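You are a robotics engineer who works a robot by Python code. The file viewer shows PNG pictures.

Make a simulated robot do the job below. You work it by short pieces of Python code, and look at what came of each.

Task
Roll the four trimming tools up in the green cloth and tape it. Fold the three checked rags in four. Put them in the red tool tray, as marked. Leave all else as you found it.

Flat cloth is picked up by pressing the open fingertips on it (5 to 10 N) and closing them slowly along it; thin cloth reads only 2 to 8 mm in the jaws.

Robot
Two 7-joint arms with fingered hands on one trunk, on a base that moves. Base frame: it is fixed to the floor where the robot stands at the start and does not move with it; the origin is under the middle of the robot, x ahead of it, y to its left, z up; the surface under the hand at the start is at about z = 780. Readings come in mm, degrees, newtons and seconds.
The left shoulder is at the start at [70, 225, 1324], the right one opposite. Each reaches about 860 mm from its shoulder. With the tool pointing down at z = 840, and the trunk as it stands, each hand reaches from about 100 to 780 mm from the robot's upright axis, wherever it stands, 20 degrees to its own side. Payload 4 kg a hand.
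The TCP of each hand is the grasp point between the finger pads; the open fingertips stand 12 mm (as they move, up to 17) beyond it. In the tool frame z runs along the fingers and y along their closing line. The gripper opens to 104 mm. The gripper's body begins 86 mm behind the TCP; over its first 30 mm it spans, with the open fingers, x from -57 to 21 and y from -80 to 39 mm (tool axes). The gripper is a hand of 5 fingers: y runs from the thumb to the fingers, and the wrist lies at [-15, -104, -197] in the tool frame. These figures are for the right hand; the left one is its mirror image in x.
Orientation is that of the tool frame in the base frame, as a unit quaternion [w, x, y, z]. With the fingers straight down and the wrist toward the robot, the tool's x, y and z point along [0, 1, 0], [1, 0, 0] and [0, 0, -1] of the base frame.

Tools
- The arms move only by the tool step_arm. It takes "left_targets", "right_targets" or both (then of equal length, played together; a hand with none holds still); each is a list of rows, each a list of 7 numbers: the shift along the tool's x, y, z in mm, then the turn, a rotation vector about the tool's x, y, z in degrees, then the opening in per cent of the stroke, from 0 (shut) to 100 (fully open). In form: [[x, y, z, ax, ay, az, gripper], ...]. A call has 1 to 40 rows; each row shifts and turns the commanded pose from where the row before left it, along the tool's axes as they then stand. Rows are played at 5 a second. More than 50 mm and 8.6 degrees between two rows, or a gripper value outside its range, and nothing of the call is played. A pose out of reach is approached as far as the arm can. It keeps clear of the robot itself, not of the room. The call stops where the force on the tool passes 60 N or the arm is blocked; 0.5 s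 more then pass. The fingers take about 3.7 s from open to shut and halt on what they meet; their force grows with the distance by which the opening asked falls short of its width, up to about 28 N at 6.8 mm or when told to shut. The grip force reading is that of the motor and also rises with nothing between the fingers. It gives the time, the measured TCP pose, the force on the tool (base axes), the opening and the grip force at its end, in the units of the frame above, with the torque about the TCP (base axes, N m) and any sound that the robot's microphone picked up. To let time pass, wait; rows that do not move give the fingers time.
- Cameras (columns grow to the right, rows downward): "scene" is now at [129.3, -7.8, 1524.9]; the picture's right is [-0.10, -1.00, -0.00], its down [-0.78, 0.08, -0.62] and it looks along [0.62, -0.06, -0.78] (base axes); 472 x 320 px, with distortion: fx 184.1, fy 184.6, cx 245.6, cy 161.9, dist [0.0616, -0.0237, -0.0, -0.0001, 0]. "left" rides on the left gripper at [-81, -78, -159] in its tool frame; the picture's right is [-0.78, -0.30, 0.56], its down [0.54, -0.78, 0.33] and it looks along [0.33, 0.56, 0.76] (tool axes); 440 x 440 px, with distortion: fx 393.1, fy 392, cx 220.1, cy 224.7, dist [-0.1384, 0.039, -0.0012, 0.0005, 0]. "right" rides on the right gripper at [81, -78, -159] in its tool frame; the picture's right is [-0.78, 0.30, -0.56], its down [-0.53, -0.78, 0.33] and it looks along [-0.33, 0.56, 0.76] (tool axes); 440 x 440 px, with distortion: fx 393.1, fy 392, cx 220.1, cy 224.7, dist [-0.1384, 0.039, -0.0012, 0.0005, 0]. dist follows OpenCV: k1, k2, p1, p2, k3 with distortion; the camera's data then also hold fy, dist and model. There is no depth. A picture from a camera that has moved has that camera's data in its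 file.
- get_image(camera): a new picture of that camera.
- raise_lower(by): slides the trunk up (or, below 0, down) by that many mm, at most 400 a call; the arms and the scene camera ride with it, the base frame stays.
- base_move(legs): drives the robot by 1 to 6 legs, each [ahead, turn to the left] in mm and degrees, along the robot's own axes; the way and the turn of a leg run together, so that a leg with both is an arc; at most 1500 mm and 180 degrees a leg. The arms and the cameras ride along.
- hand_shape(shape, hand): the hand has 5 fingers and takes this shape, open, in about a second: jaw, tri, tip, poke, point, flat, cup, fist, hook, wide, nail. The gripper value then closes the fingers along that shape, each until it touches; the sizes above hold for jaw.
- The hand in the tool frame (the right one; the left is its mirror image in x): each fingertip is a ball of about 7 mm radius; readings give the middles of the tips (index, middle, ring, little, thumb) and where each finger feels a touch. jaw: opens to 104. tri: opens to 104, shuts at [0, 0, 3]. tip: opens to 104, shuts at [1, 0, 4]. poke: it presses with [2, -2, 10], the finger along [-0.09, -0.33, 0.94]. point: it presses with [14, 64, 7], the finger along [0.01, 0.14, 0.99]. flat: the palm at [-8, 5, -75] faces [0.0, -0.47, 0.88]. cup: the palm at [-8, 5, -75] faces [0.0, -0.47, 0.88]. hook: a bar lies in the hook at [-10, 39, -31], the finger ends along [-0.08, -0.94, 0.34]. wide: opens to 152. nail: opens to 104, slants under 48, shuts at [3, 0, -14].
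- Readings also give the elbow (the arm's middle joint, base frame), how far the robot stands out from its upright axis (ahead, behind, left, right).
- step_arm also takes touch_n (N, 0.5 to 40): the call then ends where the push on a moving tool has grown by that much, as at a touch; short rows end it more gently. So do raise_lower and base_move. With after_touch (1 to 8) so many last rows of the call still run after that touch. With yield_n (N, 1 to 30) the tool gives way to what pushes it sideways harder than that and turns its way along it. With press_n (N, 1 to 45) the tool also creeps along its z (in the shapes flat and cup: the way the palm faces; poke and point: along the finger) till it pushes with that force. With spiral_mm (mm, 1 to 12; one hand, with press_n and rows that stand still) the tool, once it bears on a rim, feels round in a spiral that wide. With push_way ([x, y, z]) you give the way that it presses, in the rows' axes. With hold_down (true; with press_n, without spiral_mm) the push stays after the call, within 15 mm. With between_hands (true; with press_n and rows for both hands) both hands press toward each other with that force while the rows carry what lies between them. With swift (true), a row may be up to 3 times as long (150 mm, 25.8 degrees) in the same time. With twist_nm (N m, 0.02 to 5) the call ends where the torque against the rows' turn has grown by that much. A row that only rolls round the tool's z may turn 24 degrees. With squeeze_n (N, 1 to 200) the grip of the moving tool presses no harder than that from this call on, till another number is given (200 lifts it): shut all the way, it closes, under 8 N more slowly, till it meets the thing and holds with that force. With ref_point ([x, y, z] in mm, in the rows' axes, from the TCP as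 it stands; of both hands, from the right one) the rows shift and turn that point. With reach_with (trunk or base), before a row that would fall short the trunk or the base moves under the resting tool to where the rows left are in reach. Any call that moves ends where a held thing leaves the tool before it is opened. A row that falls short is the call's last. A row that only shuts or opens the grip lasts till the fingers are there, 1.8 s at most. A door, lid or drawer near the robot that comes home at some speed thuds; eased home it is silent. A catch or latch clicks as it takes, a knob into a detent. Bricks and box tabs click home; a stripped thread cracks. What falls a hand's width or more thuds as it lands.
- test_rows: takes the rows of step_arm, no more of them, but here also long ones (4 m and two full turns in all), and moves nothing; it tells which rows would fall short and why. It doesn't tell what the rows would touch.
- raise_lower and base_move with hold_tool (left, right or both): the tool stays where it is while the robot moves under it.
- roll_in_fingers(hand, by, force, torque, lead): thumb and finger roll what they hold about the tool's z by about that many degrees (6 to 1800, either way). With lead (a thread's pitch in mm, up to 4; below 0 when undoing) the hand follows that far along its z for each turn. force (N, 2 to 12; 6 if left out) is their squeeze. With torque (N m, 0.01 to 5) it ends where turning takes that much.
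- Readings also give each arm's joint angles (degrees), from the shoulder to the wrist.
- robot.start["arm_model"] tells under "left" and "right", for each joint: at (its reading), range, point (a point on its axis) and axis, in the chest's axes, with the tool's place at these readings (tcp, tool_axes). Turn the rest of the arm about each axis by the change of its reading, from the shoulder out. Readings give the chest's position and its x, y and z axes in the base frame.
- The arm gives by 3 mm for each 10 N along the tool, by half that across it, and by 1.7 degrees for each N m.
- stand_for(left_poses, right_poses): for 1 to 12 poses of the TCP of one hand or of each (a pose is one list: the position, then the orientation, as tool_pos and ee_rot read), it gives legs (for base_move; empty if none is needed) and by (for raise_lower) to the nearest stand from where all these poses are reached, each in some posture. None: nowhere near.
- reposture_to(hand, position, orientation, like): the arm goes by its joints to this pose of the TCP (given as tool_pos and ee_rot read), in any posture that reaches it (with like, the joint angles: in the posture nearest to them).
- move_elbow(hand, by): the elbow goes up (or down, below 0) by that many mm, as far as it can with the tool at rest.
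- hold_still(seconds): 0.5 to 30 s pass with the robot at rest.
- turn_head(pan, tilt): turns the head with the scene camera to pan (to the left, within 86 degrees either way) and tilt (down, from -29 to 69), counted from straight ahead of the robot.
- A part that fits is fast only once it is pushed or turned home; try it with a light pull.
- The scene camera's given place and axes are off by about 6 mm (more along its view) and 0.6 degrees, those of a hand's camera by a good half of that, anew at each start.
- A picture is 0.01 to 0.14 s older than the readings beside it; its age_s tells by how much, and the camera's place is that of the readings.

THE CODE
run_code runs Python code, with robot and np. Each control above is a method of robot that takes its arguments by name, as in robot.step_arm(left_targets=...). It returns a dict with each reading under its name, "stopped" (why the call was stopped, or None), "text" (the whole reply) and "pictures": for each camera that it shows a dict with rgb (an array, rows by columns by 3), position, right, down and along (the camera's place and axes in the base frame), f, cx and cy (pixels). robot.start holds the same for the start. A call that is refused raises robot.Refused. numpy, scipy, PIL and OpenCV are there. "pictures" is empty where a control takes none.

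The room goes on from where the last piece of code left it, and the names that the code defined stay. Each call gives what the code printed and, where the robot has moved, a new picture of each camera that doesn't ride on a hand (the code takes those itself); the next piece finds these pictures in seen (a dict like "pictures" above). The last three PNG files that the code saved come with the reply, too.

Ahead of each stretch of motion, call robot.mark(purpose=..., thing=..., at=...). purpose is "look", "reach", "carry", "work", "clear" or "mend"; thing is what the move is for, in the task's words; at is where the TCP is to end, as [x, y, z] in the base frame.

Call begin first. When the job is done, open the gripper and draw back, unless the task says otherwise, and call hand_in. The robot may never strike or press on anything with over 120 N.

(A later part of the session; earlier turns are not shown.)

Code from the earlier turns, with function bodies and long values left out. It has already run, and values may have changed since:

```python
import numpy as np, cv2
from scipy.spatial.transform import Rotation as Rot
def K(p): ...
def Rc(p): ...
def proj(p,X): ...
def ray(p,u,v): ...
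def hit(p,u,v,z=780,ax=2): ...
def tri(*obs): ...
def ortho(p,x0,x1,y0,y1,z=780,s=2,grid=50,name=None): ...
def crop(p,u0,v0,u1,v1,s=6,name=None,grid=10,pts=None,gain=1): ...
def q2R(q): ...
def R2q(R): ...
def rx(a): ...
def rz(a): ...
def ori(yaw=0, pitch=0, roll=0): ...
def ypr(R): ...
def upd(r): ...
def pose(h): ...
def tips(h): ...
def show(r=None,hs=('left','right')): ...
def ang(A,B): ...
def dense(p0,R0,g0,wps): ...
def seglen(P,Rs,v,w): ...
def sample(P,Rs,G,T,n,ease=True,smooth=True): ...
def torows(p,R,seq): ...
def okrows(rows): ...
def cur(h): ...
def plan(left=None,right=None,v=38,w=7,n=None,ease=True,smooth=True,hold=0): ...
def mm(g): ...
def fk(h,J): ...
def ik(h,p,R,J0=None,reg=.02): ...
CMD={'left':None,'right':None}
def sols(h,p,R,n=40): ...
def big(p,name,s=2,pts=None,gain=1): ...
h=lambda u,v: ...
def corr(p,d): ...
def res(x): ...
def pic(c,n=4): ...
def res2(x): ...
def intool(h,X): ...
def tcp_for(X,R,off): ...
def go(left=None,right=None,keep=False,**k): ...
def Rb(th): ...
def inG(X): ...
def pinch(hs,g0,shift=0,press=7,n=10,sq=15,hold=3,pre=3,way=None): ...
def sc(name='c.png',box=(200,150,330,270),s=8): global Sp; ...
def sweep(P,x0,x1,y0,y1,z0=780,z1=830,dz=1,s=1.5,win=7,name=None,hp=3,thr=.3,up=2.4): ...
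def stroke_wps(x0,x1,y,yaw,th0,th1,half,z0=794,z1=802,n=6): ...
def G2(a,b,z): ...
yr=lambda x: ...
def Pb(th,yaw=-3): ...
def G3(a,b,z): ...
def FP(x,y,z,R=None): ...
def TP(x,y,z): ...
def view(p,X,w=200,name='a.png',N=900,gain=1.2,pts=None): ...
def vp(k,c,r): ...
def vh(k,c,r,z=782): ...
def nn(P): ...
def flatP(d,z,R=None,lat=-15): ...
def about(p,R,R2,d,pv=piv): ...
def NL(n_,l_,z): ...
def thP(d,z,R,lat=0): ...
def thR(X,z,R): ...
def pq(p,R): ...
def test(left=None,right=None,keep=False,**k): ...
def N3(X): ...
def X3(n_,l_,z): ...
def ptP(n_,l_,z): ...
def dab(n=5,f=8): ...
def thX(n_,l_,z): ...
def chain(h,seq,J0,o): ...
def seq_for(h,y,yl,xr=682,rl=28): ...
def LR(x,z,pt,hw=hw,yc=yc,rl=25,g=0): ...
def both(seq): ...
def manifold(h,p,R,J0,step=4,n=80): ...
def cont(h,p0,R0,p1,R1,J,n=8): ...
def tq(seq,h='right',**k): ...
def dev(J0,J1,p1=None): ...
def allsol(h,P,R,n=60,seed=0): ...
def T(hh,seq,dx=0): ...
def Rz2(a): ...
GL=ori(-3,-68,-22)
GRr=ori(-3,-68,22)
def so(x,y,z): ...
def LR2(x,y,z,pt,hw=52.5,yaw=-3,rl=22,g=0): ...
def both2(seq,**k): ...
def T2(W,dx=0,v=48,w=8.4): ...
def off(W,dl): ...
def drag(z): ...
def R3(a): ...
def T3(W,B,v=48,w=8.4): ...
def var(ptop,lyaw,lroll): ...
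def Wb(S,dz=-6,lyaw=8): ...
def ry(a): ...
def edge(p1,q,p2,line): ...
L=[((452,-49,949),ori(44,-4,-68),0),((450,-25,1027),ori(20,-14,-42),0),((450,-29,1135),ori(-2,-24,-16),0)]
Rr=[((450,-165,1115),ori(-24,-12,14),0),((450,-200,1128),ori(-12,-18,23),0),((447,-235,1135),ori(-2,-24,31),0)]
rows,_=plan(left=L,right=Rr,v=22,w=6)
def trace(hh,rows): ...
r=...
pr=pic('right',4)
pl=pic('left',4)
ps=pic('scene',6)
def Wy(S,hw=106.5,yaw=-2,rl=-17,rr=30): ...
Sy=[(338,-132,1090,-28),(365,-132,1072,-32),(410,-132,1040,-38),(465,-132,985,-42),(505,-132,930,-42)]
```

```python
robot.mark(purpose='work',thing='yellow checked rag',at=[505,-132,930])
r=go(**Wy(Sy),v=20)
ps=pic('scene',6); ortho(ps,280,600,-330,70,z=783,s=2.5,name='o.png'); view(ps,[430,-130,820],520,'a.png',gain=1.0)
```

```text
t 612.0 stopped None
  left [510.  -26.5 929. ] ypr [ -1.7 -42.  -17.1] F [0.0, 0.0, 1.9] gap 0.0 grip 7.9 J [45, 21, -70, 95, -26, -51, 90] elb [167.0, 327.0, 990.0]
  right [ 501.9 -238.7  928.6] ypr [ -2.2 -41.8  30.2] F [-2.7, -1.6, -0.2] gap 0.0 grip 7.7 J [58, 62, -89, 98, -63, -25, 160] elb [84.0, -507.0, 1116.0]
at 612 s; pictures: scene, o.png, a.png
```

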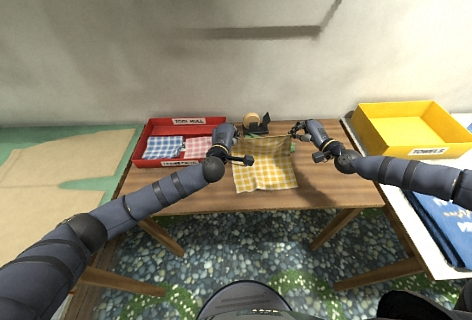

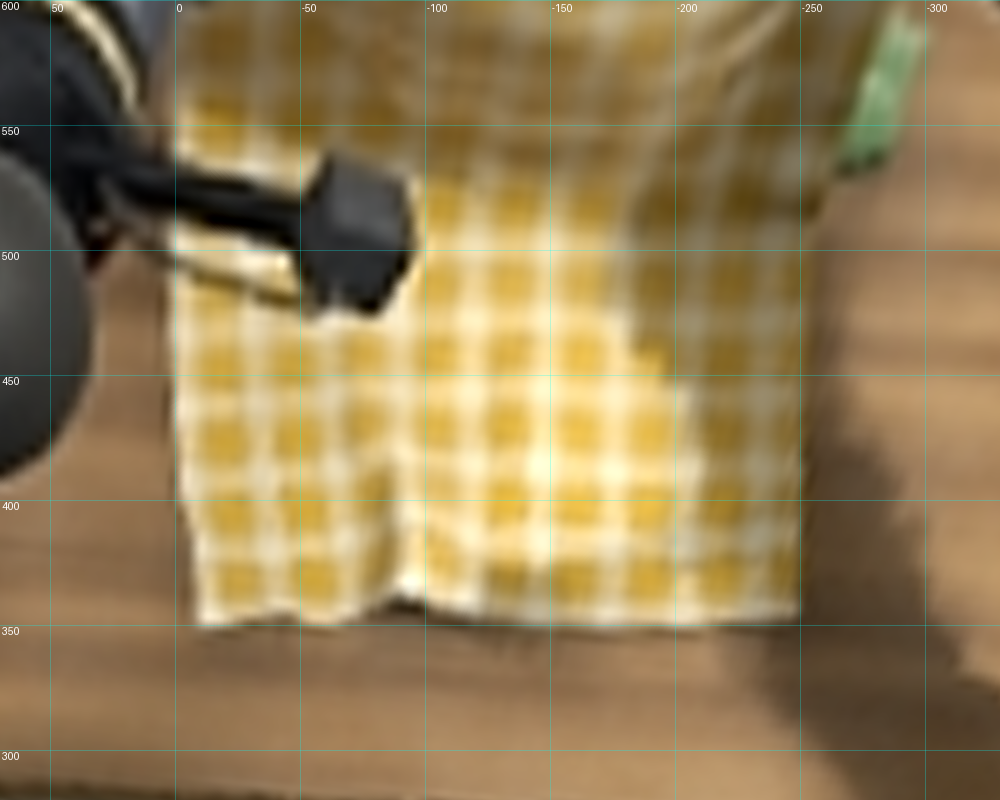

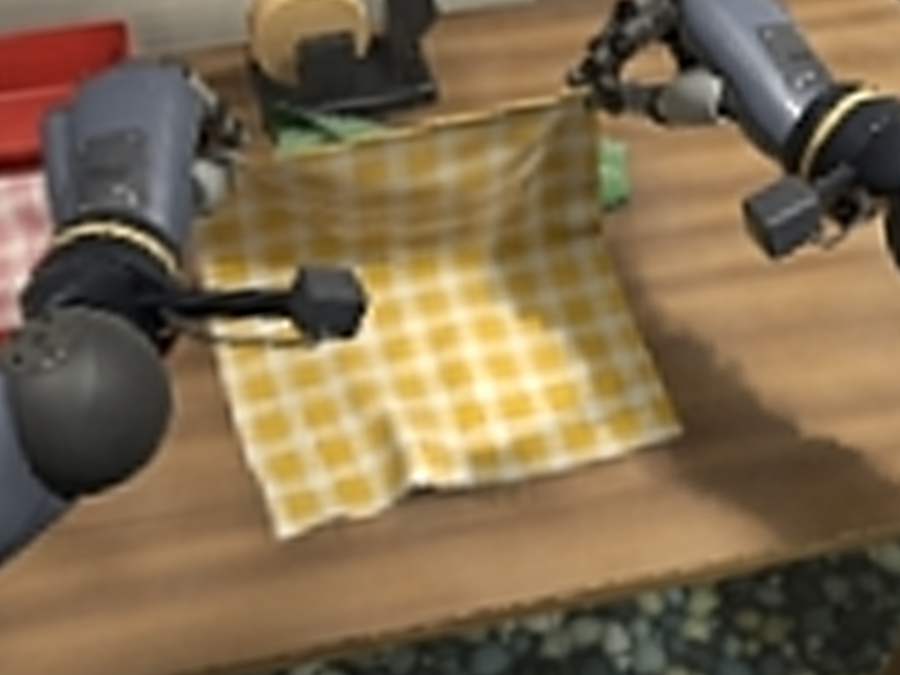

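```python
L=[((455,-27,895),ori(-1,-44,-19),0),((398,-27,838),ori(0,-46,-20),0),((368,-27,806),ori(0,-47,-20),0)]
Rr=[((452,-239,895),ori(-1,-44,28),0),((399,-239,838),ori(0,-46,27),0),((371,-239,806),ori(0,-47,26),0)]
t=test(left=L,right=Rr,v=20)
if 'every row' in t['text']:
    r=go(left=L,right=Rr,v=20)
    ps=pic('scene',8); view(ps,[400,-130,800],380,'a.png',gain=1.0)
    pl=pic('left'); big(pl,'l.png',gain=1.1); pr=pic('right'); big(pr,'r.png',gain=1.1)
```

```text
12 rows: every row is in reach
left fingertips at the last pose, as now bent (base frame): [[368.0, -35.0, 806.0], [375.0, -20.0, 803.0], [326.0, 21.0, 840.0], [325.0, 33.0, 838.0], [365.0, -26.0, 797.0]]
right fingertips at the last pose, as now bent (base frame): [[372.0, -229.0, 808.0], [380.0, -243.0, 803.0], [333.0, -290.0, 836.0], [334.0, -303.0, 835.0], [370.0, -238.0, 797.0]]
t 615.0 stopped None
  left [368.1 -25.9 806.2] ypr [ -0.  -47.  -20.1] F [0.1, 1.5, 2.0] gap 0.0 grip 8.3 J [22, 24, -76, 97, -65, -55, 112] elb [60.0, 340.0, 922.0]
  right [ 371.3 -239.   805.8] ypr [  0.2 -46.8  25.8] F [-2.6, -1.6, -0.2] gap 0.0 grip 8.6 J [39, 62, -98, 99, -84, -52, 166] elb [45.0, -507.0, 1073.0]
at 615 s; pictures: scene, a.png, l.png, r.png
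```

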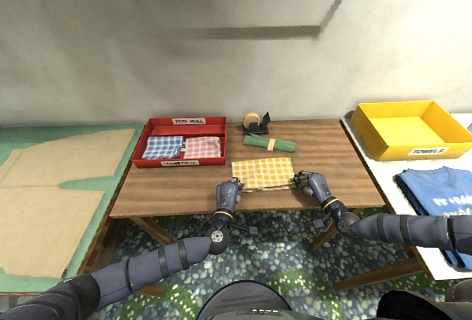

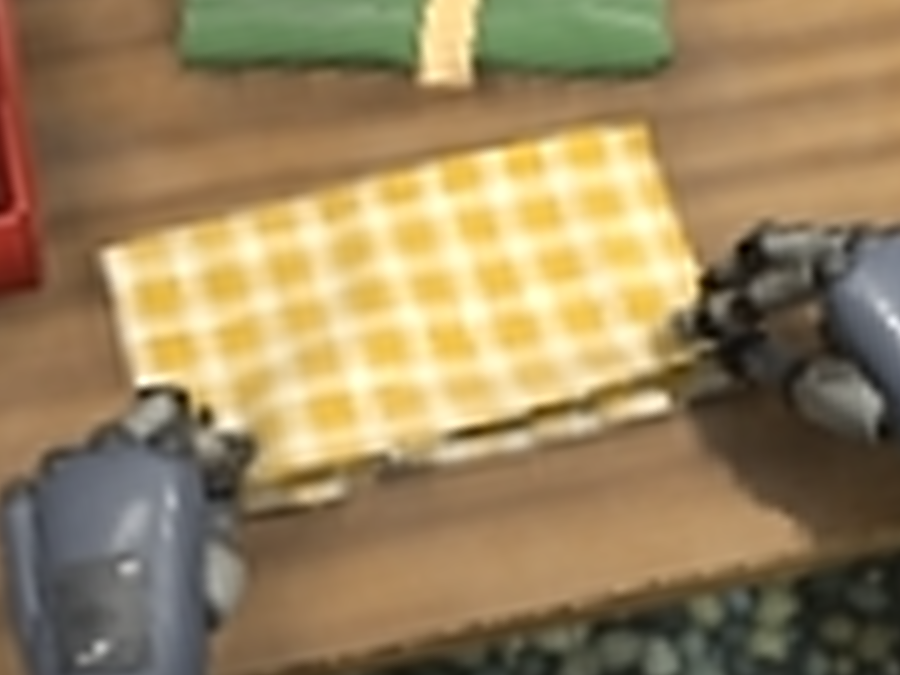

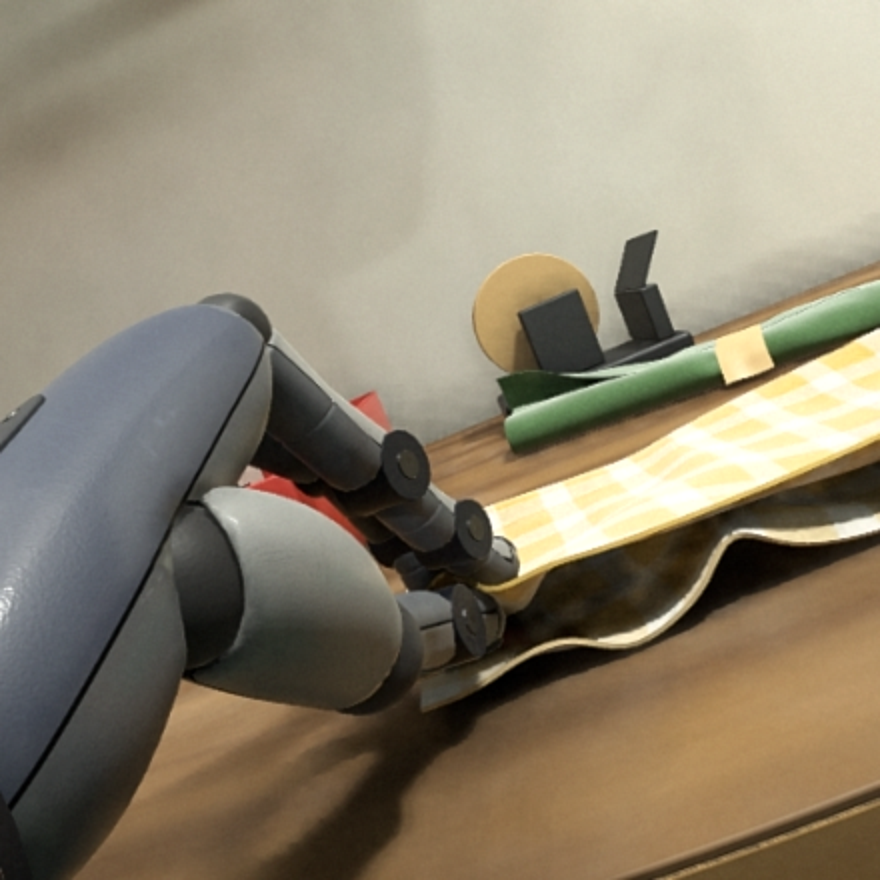

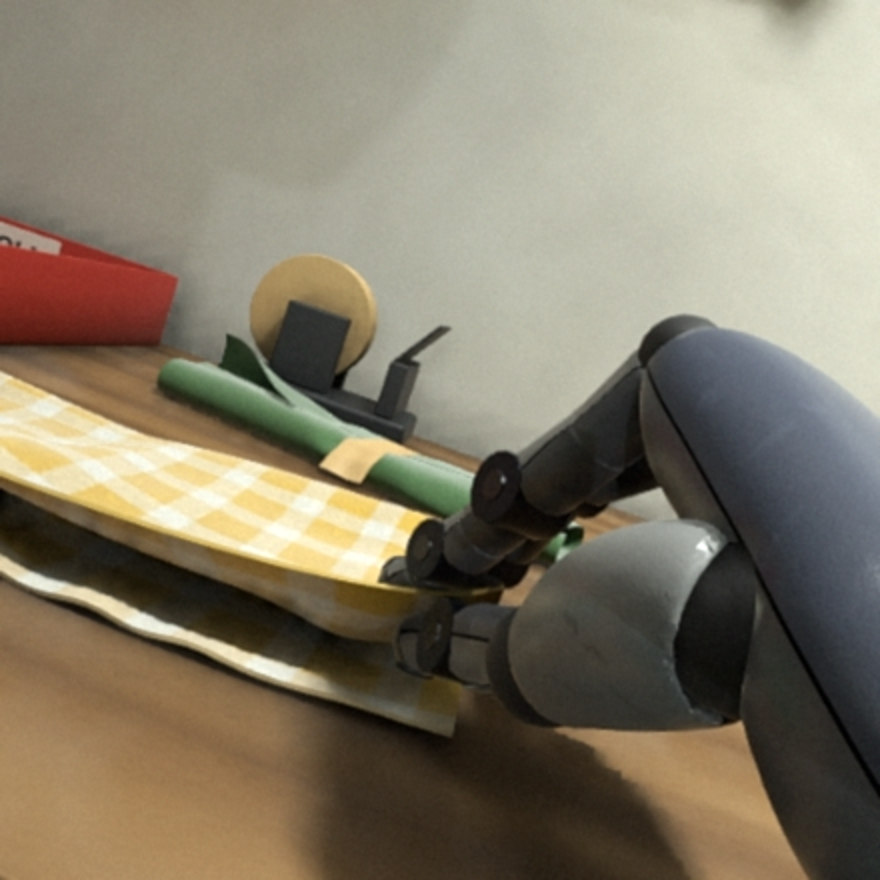

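```python
robot.mark(purpose='clear',thing='yellow checked rag',at=[320,-130,850])
RL=ori(0,-47,-20); RR=ori(0,-47,26)
pL=np.array([367,-26,807.]); pR=np.array([371,-238,806.])
r=go(left=[(pL+RL[:,1]*11,RL,24)],right=[(pR+RR[:,1]*11,RR,24)],n=5,ease=False,quiet=True)
L=[(pL+RL[:,1]*11+[-30,4,5],RL,24),((305,-15,840),ori(-2,-48,-22),32),((250,-25,845),ori(-3,-56,-22),45),((205,-45,830),ori(-3,-62,-22),55)]
Rr=[(pR+RR[:,1]*11+[-30,-4,4],RR,24),((328,-247,848),ori(6,-38,20),32),((380,-222,875),ori(30,-16,9),40),((432,-185,850),ori(54,.5,0),45)]
t=test(left=L,right=Rr,v=22)
if 'every row' in t['text']:
    r=go(left=L,right=Rr,v=22)
    ps=pic('scene'); ortho(ps,260,600,-330,70,z=786,s=2.5,name='o.png')
    pl=pic('left'); big(pl,'l.png'); pr=pic('right'); big(pr,'r.png')
```

```text
14 rows: every row is in reach
left fingertips at the last pose, as now bent (base frame): [[214.0, -56.0, 846.0], [221.0, -39.0, 843.0], [167.0, 0.0, 843.0], [166.0, 14.0, 843.0], [198.0, -46.0, 811.0]]
right fingertips at the last pose, as now bent (base frame): [[436.0, -164.0, 846.0], [450.0, -175.0, 846.0], [449.0, -205.0, 906.0], [456.0, -213.0, 912.0], [420.0, -202.0, 848.0]]
t 621.7 stopped None
  left [205.3 -45.3 829.5] ypr [ -3.2 -61.8 -21.6] F [0.1, 4.2, 0.3] gap 55.5 grip 0.1 J [9, 26, -90, 103, -96, -70, 117] elb [-11.0, 351.0, 907.0]
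  right [ 431.9 -184.3  850.4] ypr [54.3  0.7  0.3] F [-2.4, -0.7, -0.3] gap 45.8 grip 0.1 J [78, 50, -102, 91, 93, -34, -17] elb [162.0, -463.0, 1158.0]
at 622 s; pictures: scene, o.png, l.png, r.png
```

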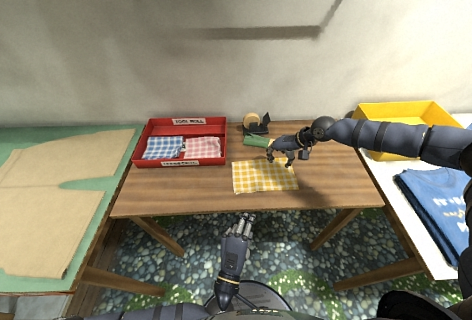

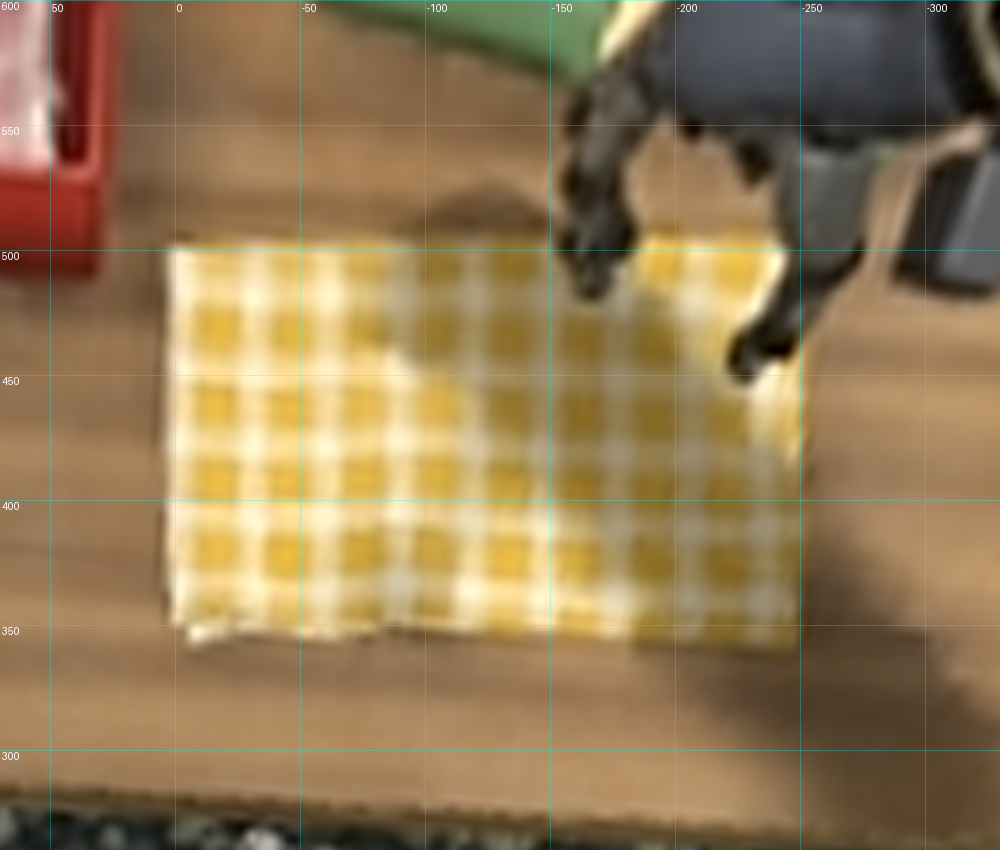

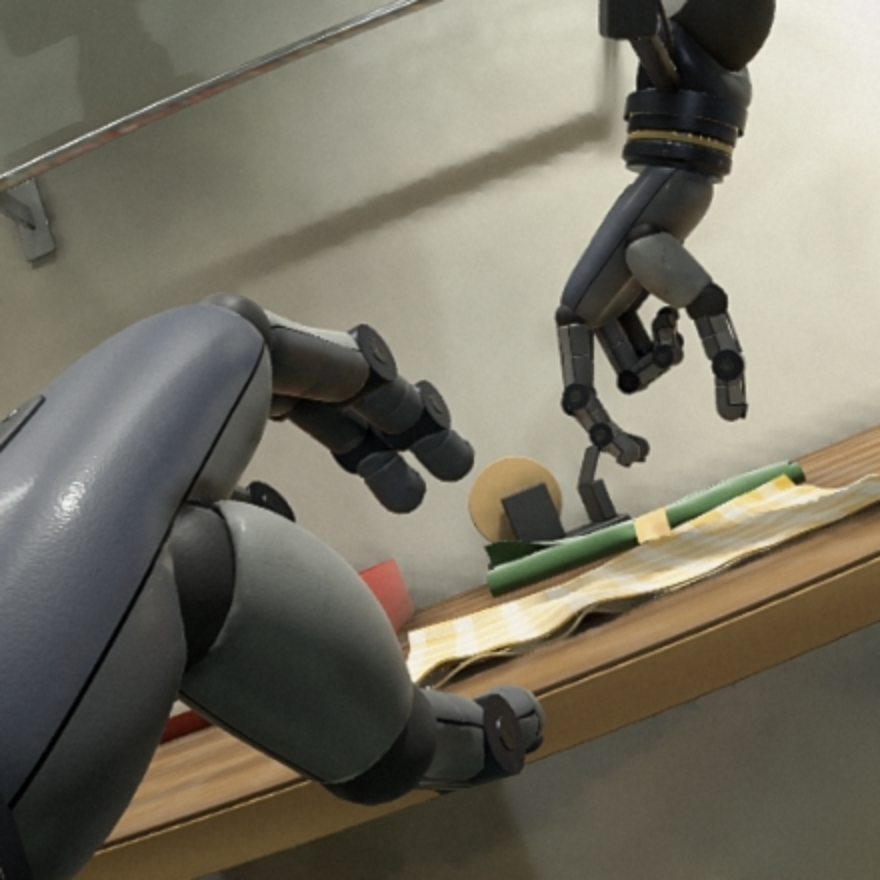

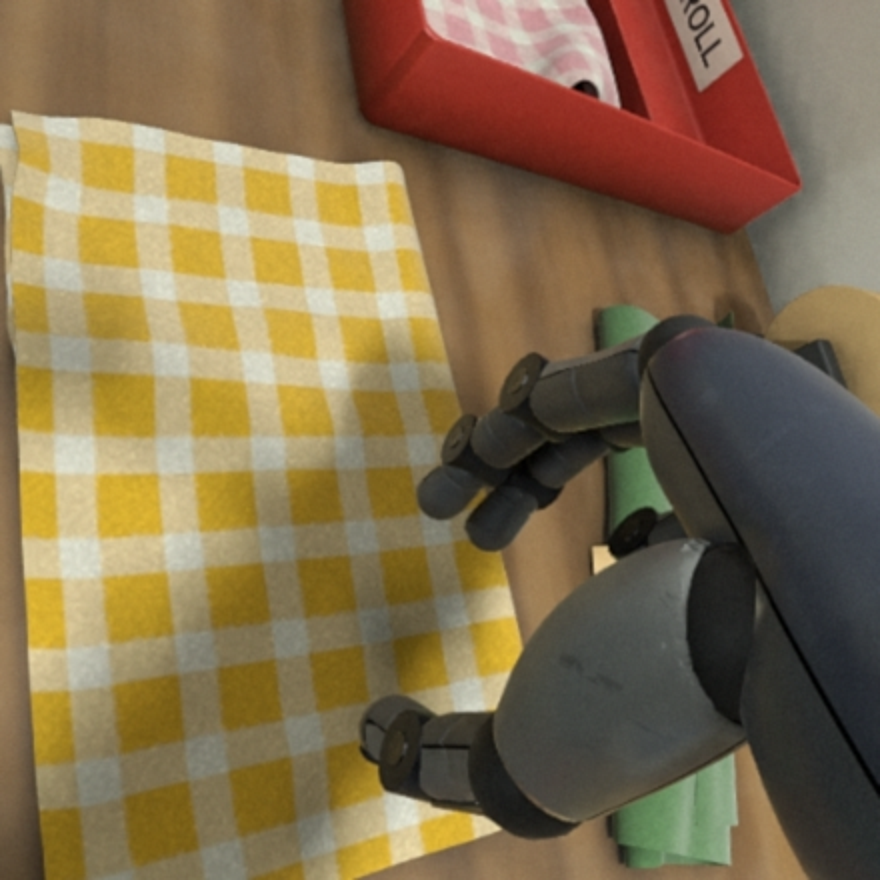

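```python
H0=np.array([425,-175.]); C0=np.array([424,-124.]); H1=np.array([320,-140.]); A=-101; Y0=60
C1=H1-Rz2(A)@(H0-C0)
t=test(right=[((*H0,792),ori(Y0,.5,0),45)]+drag(792))
if 'every row' in t['text']:
    robot.mark(purpose='reach',thing='yellow checked rag',at=[*H0,793])
    r=go(right=[((*H0,801),ori(Y0,.5,0),45)],quiet=True)
    r=go(right=[((*H0,788),ori(Y0,.5,0),45)],n=4,ease=False,touch_n=5)
    robot.mark(purpose='work',thing='yellow checked rag',at=[*H1,792])
    r=go(right=drag(pose('right')[0][2]),n=22,press_n=7)
    ps=pic('scene'); ortho(ps,200,600,-330,70,z=785,s=2.3,name='o.png'); pr=pic('right'); big(pr,'r.png'); pl=pic('left'); big(pl,'l.png')
```

```text
18 rows: every row is in reach
right fingertips at the last pose, as now bent (base frame): [[349.0, -153.0, 787.0], [338.0, -166.0, 787.0], [299.0, -155.0, 847.0], [290.0, -162.0, 853.0], [297.0, -120.0, 788.0]]
t 624.1 stopped stopped in row 4 (right hand): the force on the tool changed by as much as was asked; the commanded pose now lies on the row's line, as far along as the tool got
  right [ 425.8 -175.   793.8] ypr [60.1  0.2 -0.3] F [-0.7, -1.1, 1.7] gap 46.7 grip 0.0 J [71, 46, -101, 85, 98, -31, -31] elb [169.0, -448.0, 1126.0]
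t 629.0 stopped None
  right [ 320.1 -140.1  794. ] ypr [-40.7   0.2   0.2] F [-0.6, -0.2, 7.8] gap 45.6 grip 0.0 J [43, 32, -78, 112, 14, -106, 111] elb [141.0, -382.0, 999.0]
at 630 s; pictures: scene, o.png, r.png, l.png
```

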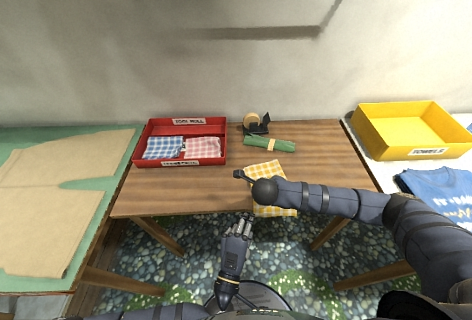

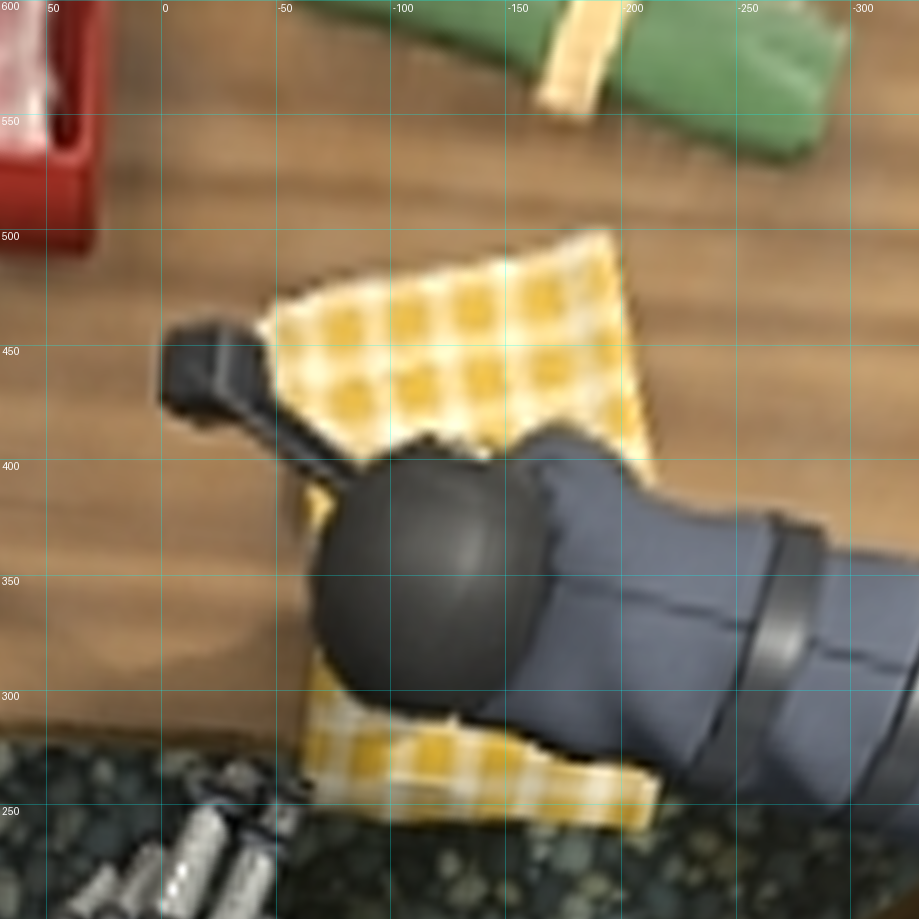

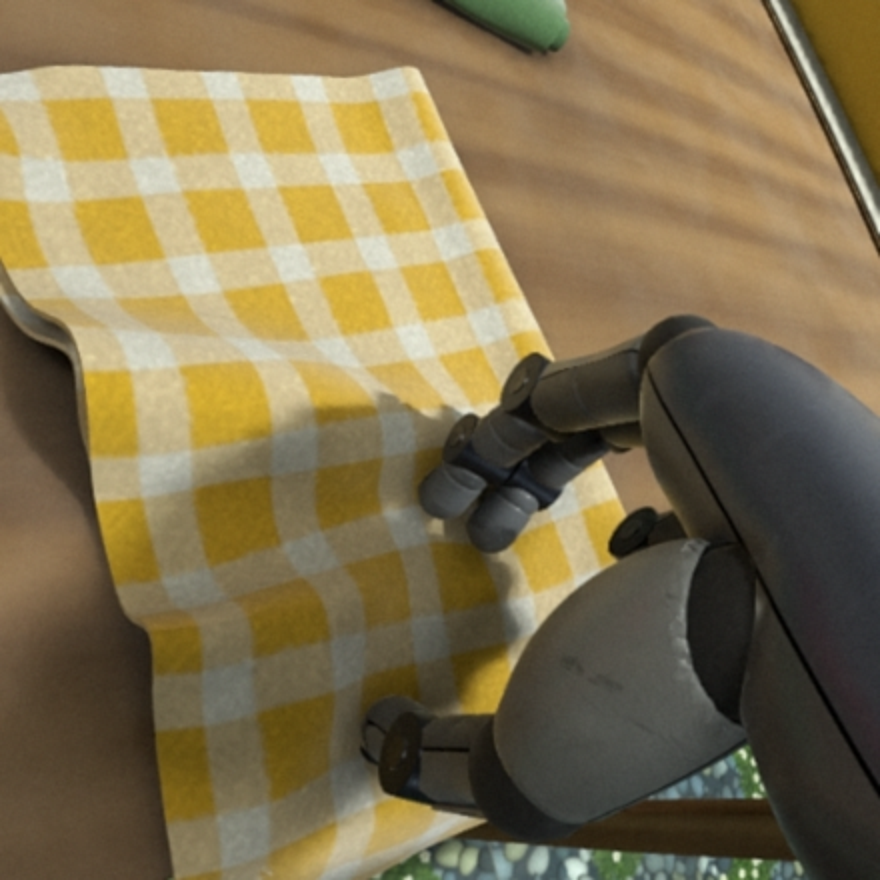

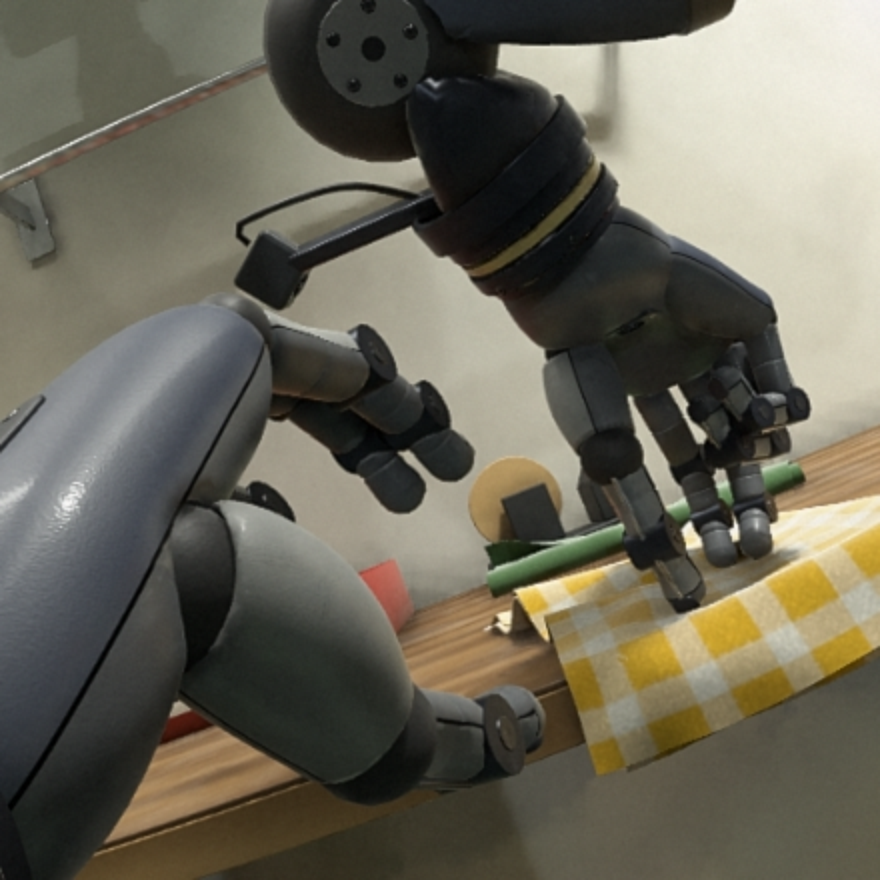

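```python
L=[((203,-70,800),ori(-3,-65,-22),66),((212,-86,766),GL,75)]
Rr=[((315,-152,825),ori(-32,-5,3),50),((255,-196,848),ori(-14,-35,14),60),((200,-210,818),ori(-3,-62,22),70),((208,-204,776),GRr,75)]
t=test(left=L,right=Rr)
if 'every row' in t['text']:
    robot.mark(purpose='reach',thing='yellow checked rag',at=[262,-142,782])
    r=go(left=L,right=Rr)
    ps=pic('scene',8); ortho(ps,200,600,-330,70,z=780,s=2.3,name='o.png'); pr=pic('right'); big(pr,'r.png',gain=1.3); pl=pic('left'); big(pl,'l.png',gain=1.3)
```

```text
15 rows: every row is in reach
left fingertips at the last pose, as now bent (base frame): [[225.0, -97.0, 798.0], [232.0, -81.0, 796.0], [173.0, -40.0, 775.0], [172.0, -26.0, 775.0], [201.0, -87.0, 732.0]]
right fingertips at the last pose, as now bent (base frame): [[219.0, -196.0, 801.0], [224.0, -212.0, 798.0], [163.0, -246.0, 783.0], [160.0, -258.0, 782.0], [198.0, -203.0, 744.0]]
t 633.2 stopped None
  left [212.2 -86.  766.2] ypr [ -3.1 -68.  -21.8] F [-0.2, 2.3, 1.8] gap 75.6 grip 0.0 J [10, 13, -92, 78, -105, -77, 131] elb [-4.0, 282.0, 888.0]
  right [ 206.7 -203.7  773.7] ypr [ -3.  -67.4  22.1] F [-3.2, -1.6, -2.0] gap 75.8 grip 0.1 J [22, 50, -112, 93, -98, -97, 149] elb [19.0, -464.0, 996.0]
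at 633 s; pictures: scene, o.png, r.png, l.png
```

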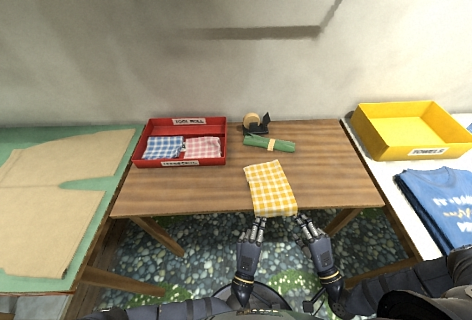

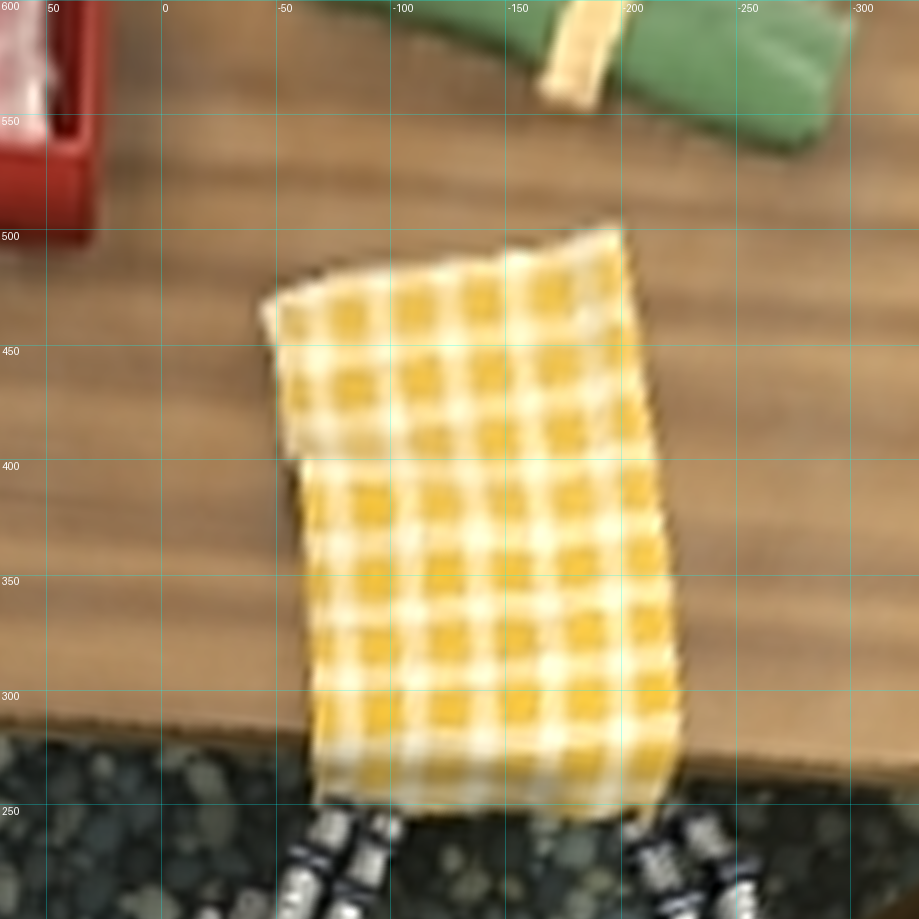

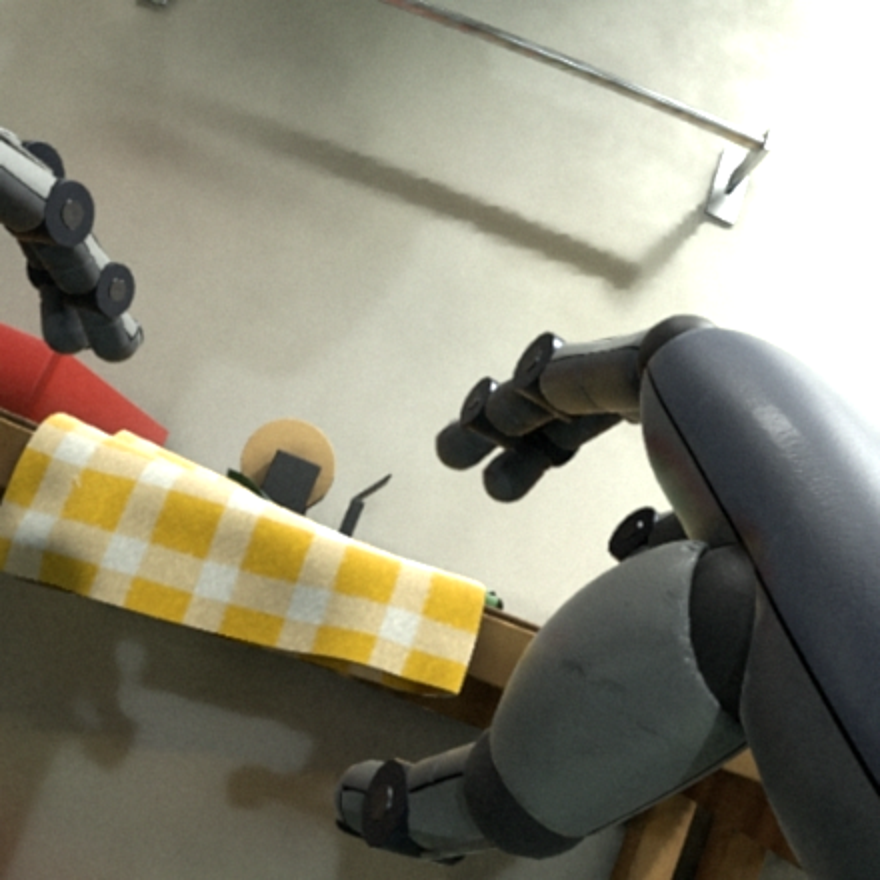

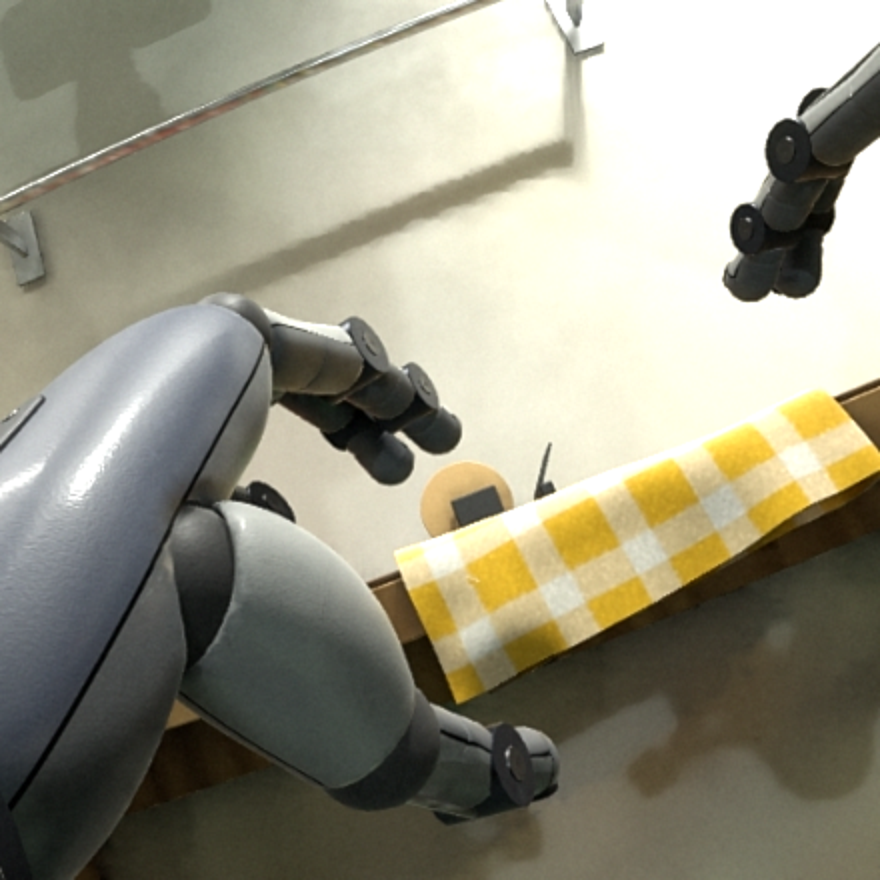

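```python
for a_,b_ in[((571,645),(88,597)),((601,628),(122,606)),((659,598),(180,622)),((684,583),(217,632)),((733,556),(275,645)),((758,538),(309,653)),((816,501),(367,664)),((838,489),(400,675))]:
    P,e=tri((pl,*h(*a_)),(pr,*h(*b_))); print(P.round(),e)
for x in(255,262,268): print(x,hit(pl,*h(457,704),x,0).round(),hit(pr,*h(460,694),x-8,0).round(),hit(pr,*h(400,690),x,0).round(),hit(pl,*h(560,657),x+4,0).round())
view(pr,[258,-190,745],130,'b.png',gain=2.2); view(pl,[262,-105,740],130,'c.png',gain=2.0)
```

```text
[ 260. -111.  737.] [0.3, 0.3]
[ 260. -121.  739.] [0.3, 0.3]
[ 254. -140.  741.] [0.0, 0.0]
[ 260. -150.  742.] [0.2, 0.2]
[ 261. -168.  744.] [0.3, 0.3]
[ 262. -178.  746.] [0.1, 0.1]
[ 249. -195.  750.] [0.1, 0.1]
[ 255. -206.  750.] [0.2, 0.2]
255 [255. -72. 734.] [ 247. -223.  752.] [ 255. -208.  746.] [ 259. -106.  736.]
262 [262. -72. 733.] [ 254. -225.  751.] [ 262. -209.  745.] [ 266. -107.  735.]
268 [268. -72. 733.] [ 260. -226.  751.] [ 268. -209.  745.] [ 272. -107.  734.]
at 633 s; pictures: b.png, c.png
```

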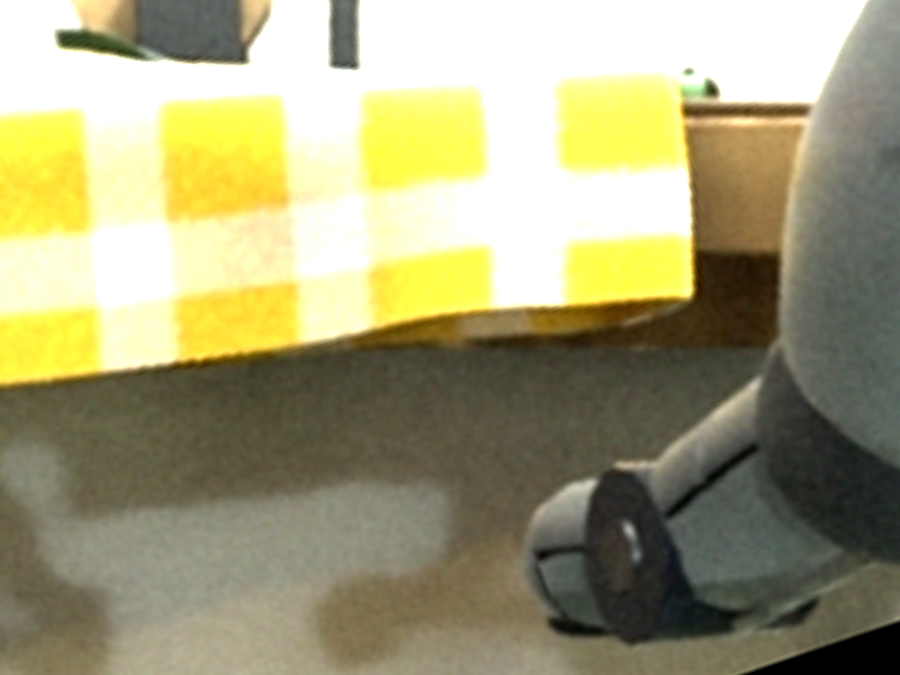

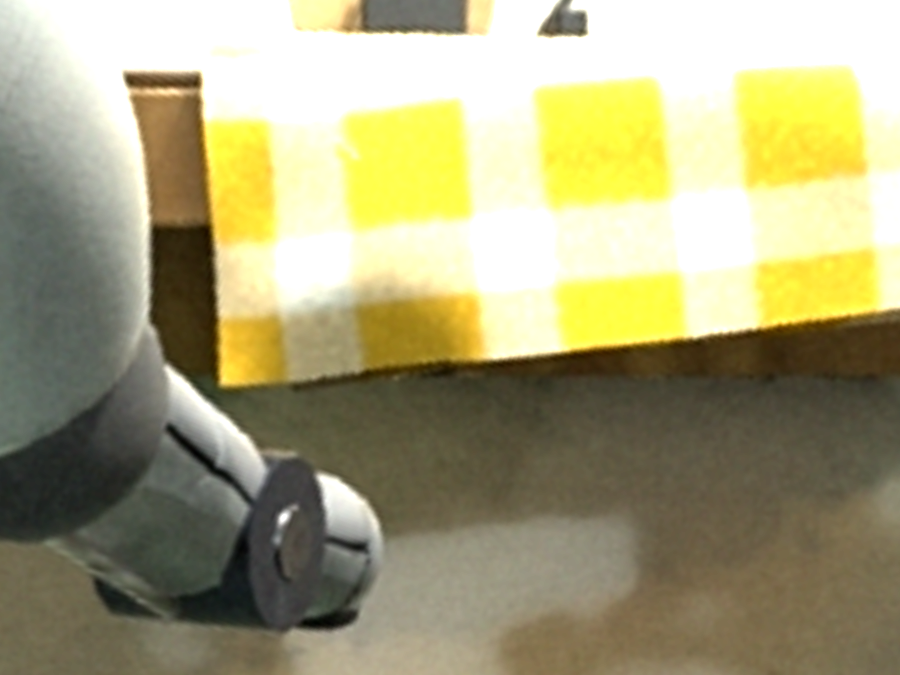

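```python
L=[((245,-98,761),GL,75),((297,-101,761),GL,75)]; Rr=[((240,-203,770),GRr,75),((294,-203,770),GRr,75)]
r=go(left=L,right=Rr,n=7,touch_n=8)
if not r['stopped']:
    L=[((286,-101,771),GL,55),((268,-101,781),GL,26),((252,-101,786),GL,0)]; Rr=[((281,-203,776),GRr,55),((267,-203,782),GRr,26),((255,-203,786),GRr,0)]
    r=go(left=L[:1],right=Rr[:1],n=4,ease=False,keep=True,quiet=True,squeeze_n=8)
    r=go(left=L[1:],right=Rr[1:],n=11,ease=False,keep=True,hold=3,squeeze_n=8)
    print(tips('left').round(),tips('right').round())
pr=pic('right'); big(pr,'r.png',gain=1.3); pl=pic('left'); big(pl,'l.png',gain=1.3)
```

```text
t 637.5 stopped stopped in row 7 (left hand): the force on the tool changed by as much as was asked; the commanded pose now lies on the row's line, as far along as the tool got
  left [ 290.2 -101.5  761.8] ypr [ -3.  -68.  -21.7] F [-2.5, 2.6, 2.3] gap 75.6 grip 0.1 J [16, 8, -88, 68, -102, -72, 136] elb [35.0, 254.0, 894.0]
  right [ 289.7 -203.8  770.2] ypr [ -2.7 -68.1  21.4] F [-4.8, -2.5, -0.9] gap 76.2 grip 0.0 J [29, 47, -108, 86, -92, -90, 154] elb [49.0, -452.0, 996.0]
   * left_touch: [-, -, [30.5, 12.9, -30.2], -, -]
   * right_touch: [-, -, [-30.3, 4.2, -31.0], -, -]
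at 638 s; pictures: scene, r.png, l.png
```

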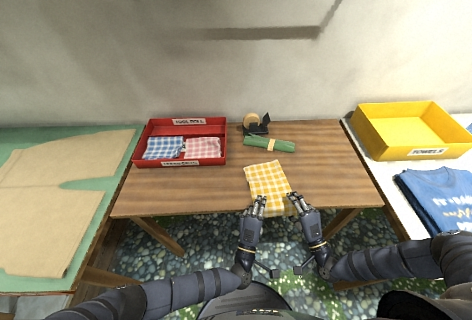

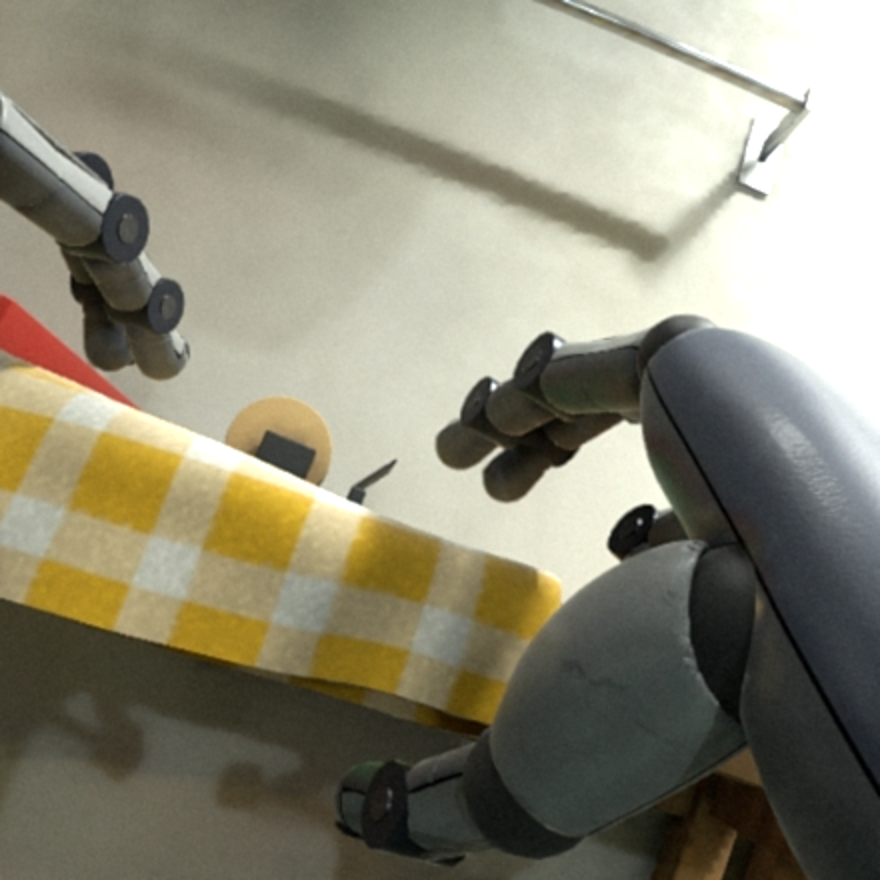

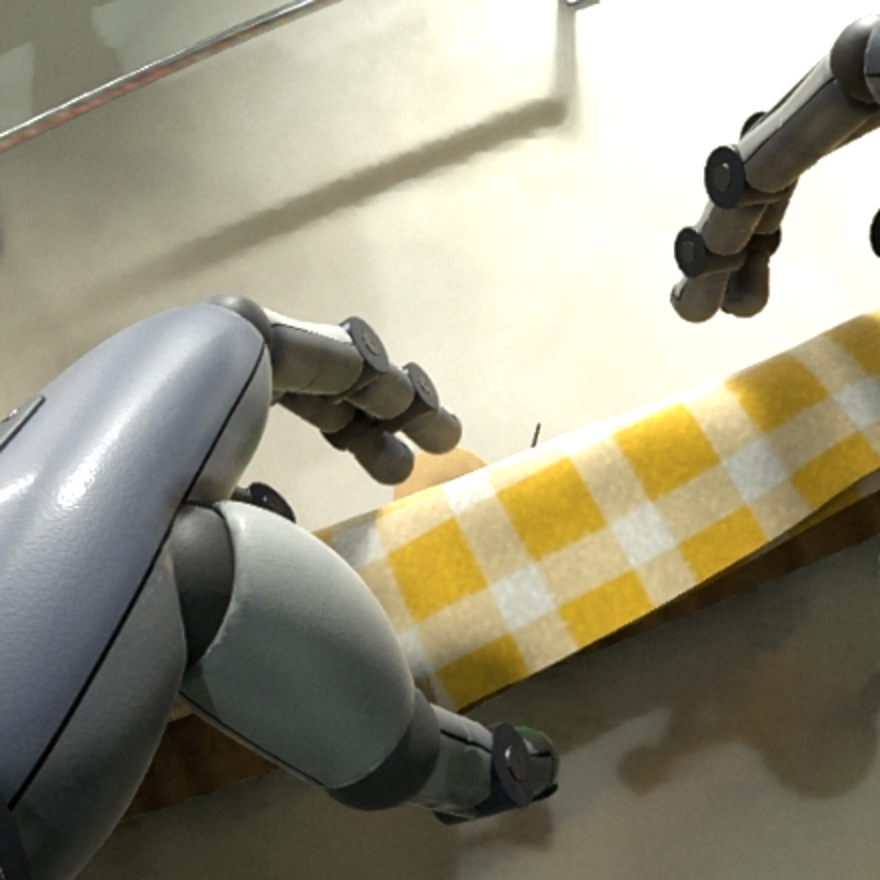

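```python
def Lp(x,z,pt,g): return((x,-101,z),ori(-3,pt,-22),g)
def Rp(x,z,pt,g): return((x,-203,z),ori(-3,pt,22),g)
L=[Lp(288,764,-77,70),Lp(283,772,-76,52),Lp(268,781,-72,26),Lp(252,786,-68,0)]; Rr=[Rp(286,772,-75,70),Rp(279,777,-74,52),Rp(267,782,-71,26),Rp(255,786,-68,0)]
t=test(left=L,right=Rr,n=14)
if 'every row' in t['text']:
    r=go(left=L[:1],right=Rr[:1],n=2,ease=False,quiet=True,squeeze_n=8)
    r=go(left=L[1:2],right=Rr[1:2],n=4,ease=False,keep=True,quiet=True,squeeze_n=8)
    r=go(left=L[2:],right=Rr[2:],n=10,ease=False,keep=True,hold=3,squeeze_n=8)
    pr=pic('right'); big(pr,'r.png',gain=1.3); pl=pic('left'); big(pl,'l.png',gain=1.3)
```

```text
14 rows: every row is in reach
left fingertips at the last pose, as now bent (base frame): [[270.0, -110.0, 826.0], [277.0, -95.0, 825.0], [214.0, -54.0, 794.0], [213.0, -41.0, 794.0], [238.0, -101.0, 741.0]]
right fingertips at the last pose, as now bent (base frame): [[274.0, -194.0, 828.0], [279.0, -210.0, 826.0], [212.0, -245.0, 795.0], [209.0, -257.0, 794.0], [241.0, -201.0, 741.0]]
t 642.9 stopped None
  left [ 253.6 -100.   784.7] ypr [ -3.1 -67.9 -22.3] F [1.3, 1.8, 1.1] gap 0.0 grip 8.2 J [14, 12, -89, 79, -102, -72, 130] elb [18.0, 276.0, 892.0]
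  right [ 255.9 -203.4  785.6] ypr [ -3.8 -68.   22.8] F [-3.2, -1.9, 0.3] gap 0.0 grip 8.4 J [26, 50, -109, 93, -95, -92, 151] elb [34.0, -465.0, 1004.0]
   * left_mean force: [1.5, 2.05, 1.23]
   * right_mean force: [-3.05, -1.78, 0.03]
at 643 s; pictures: scene, r.png, l.png
```

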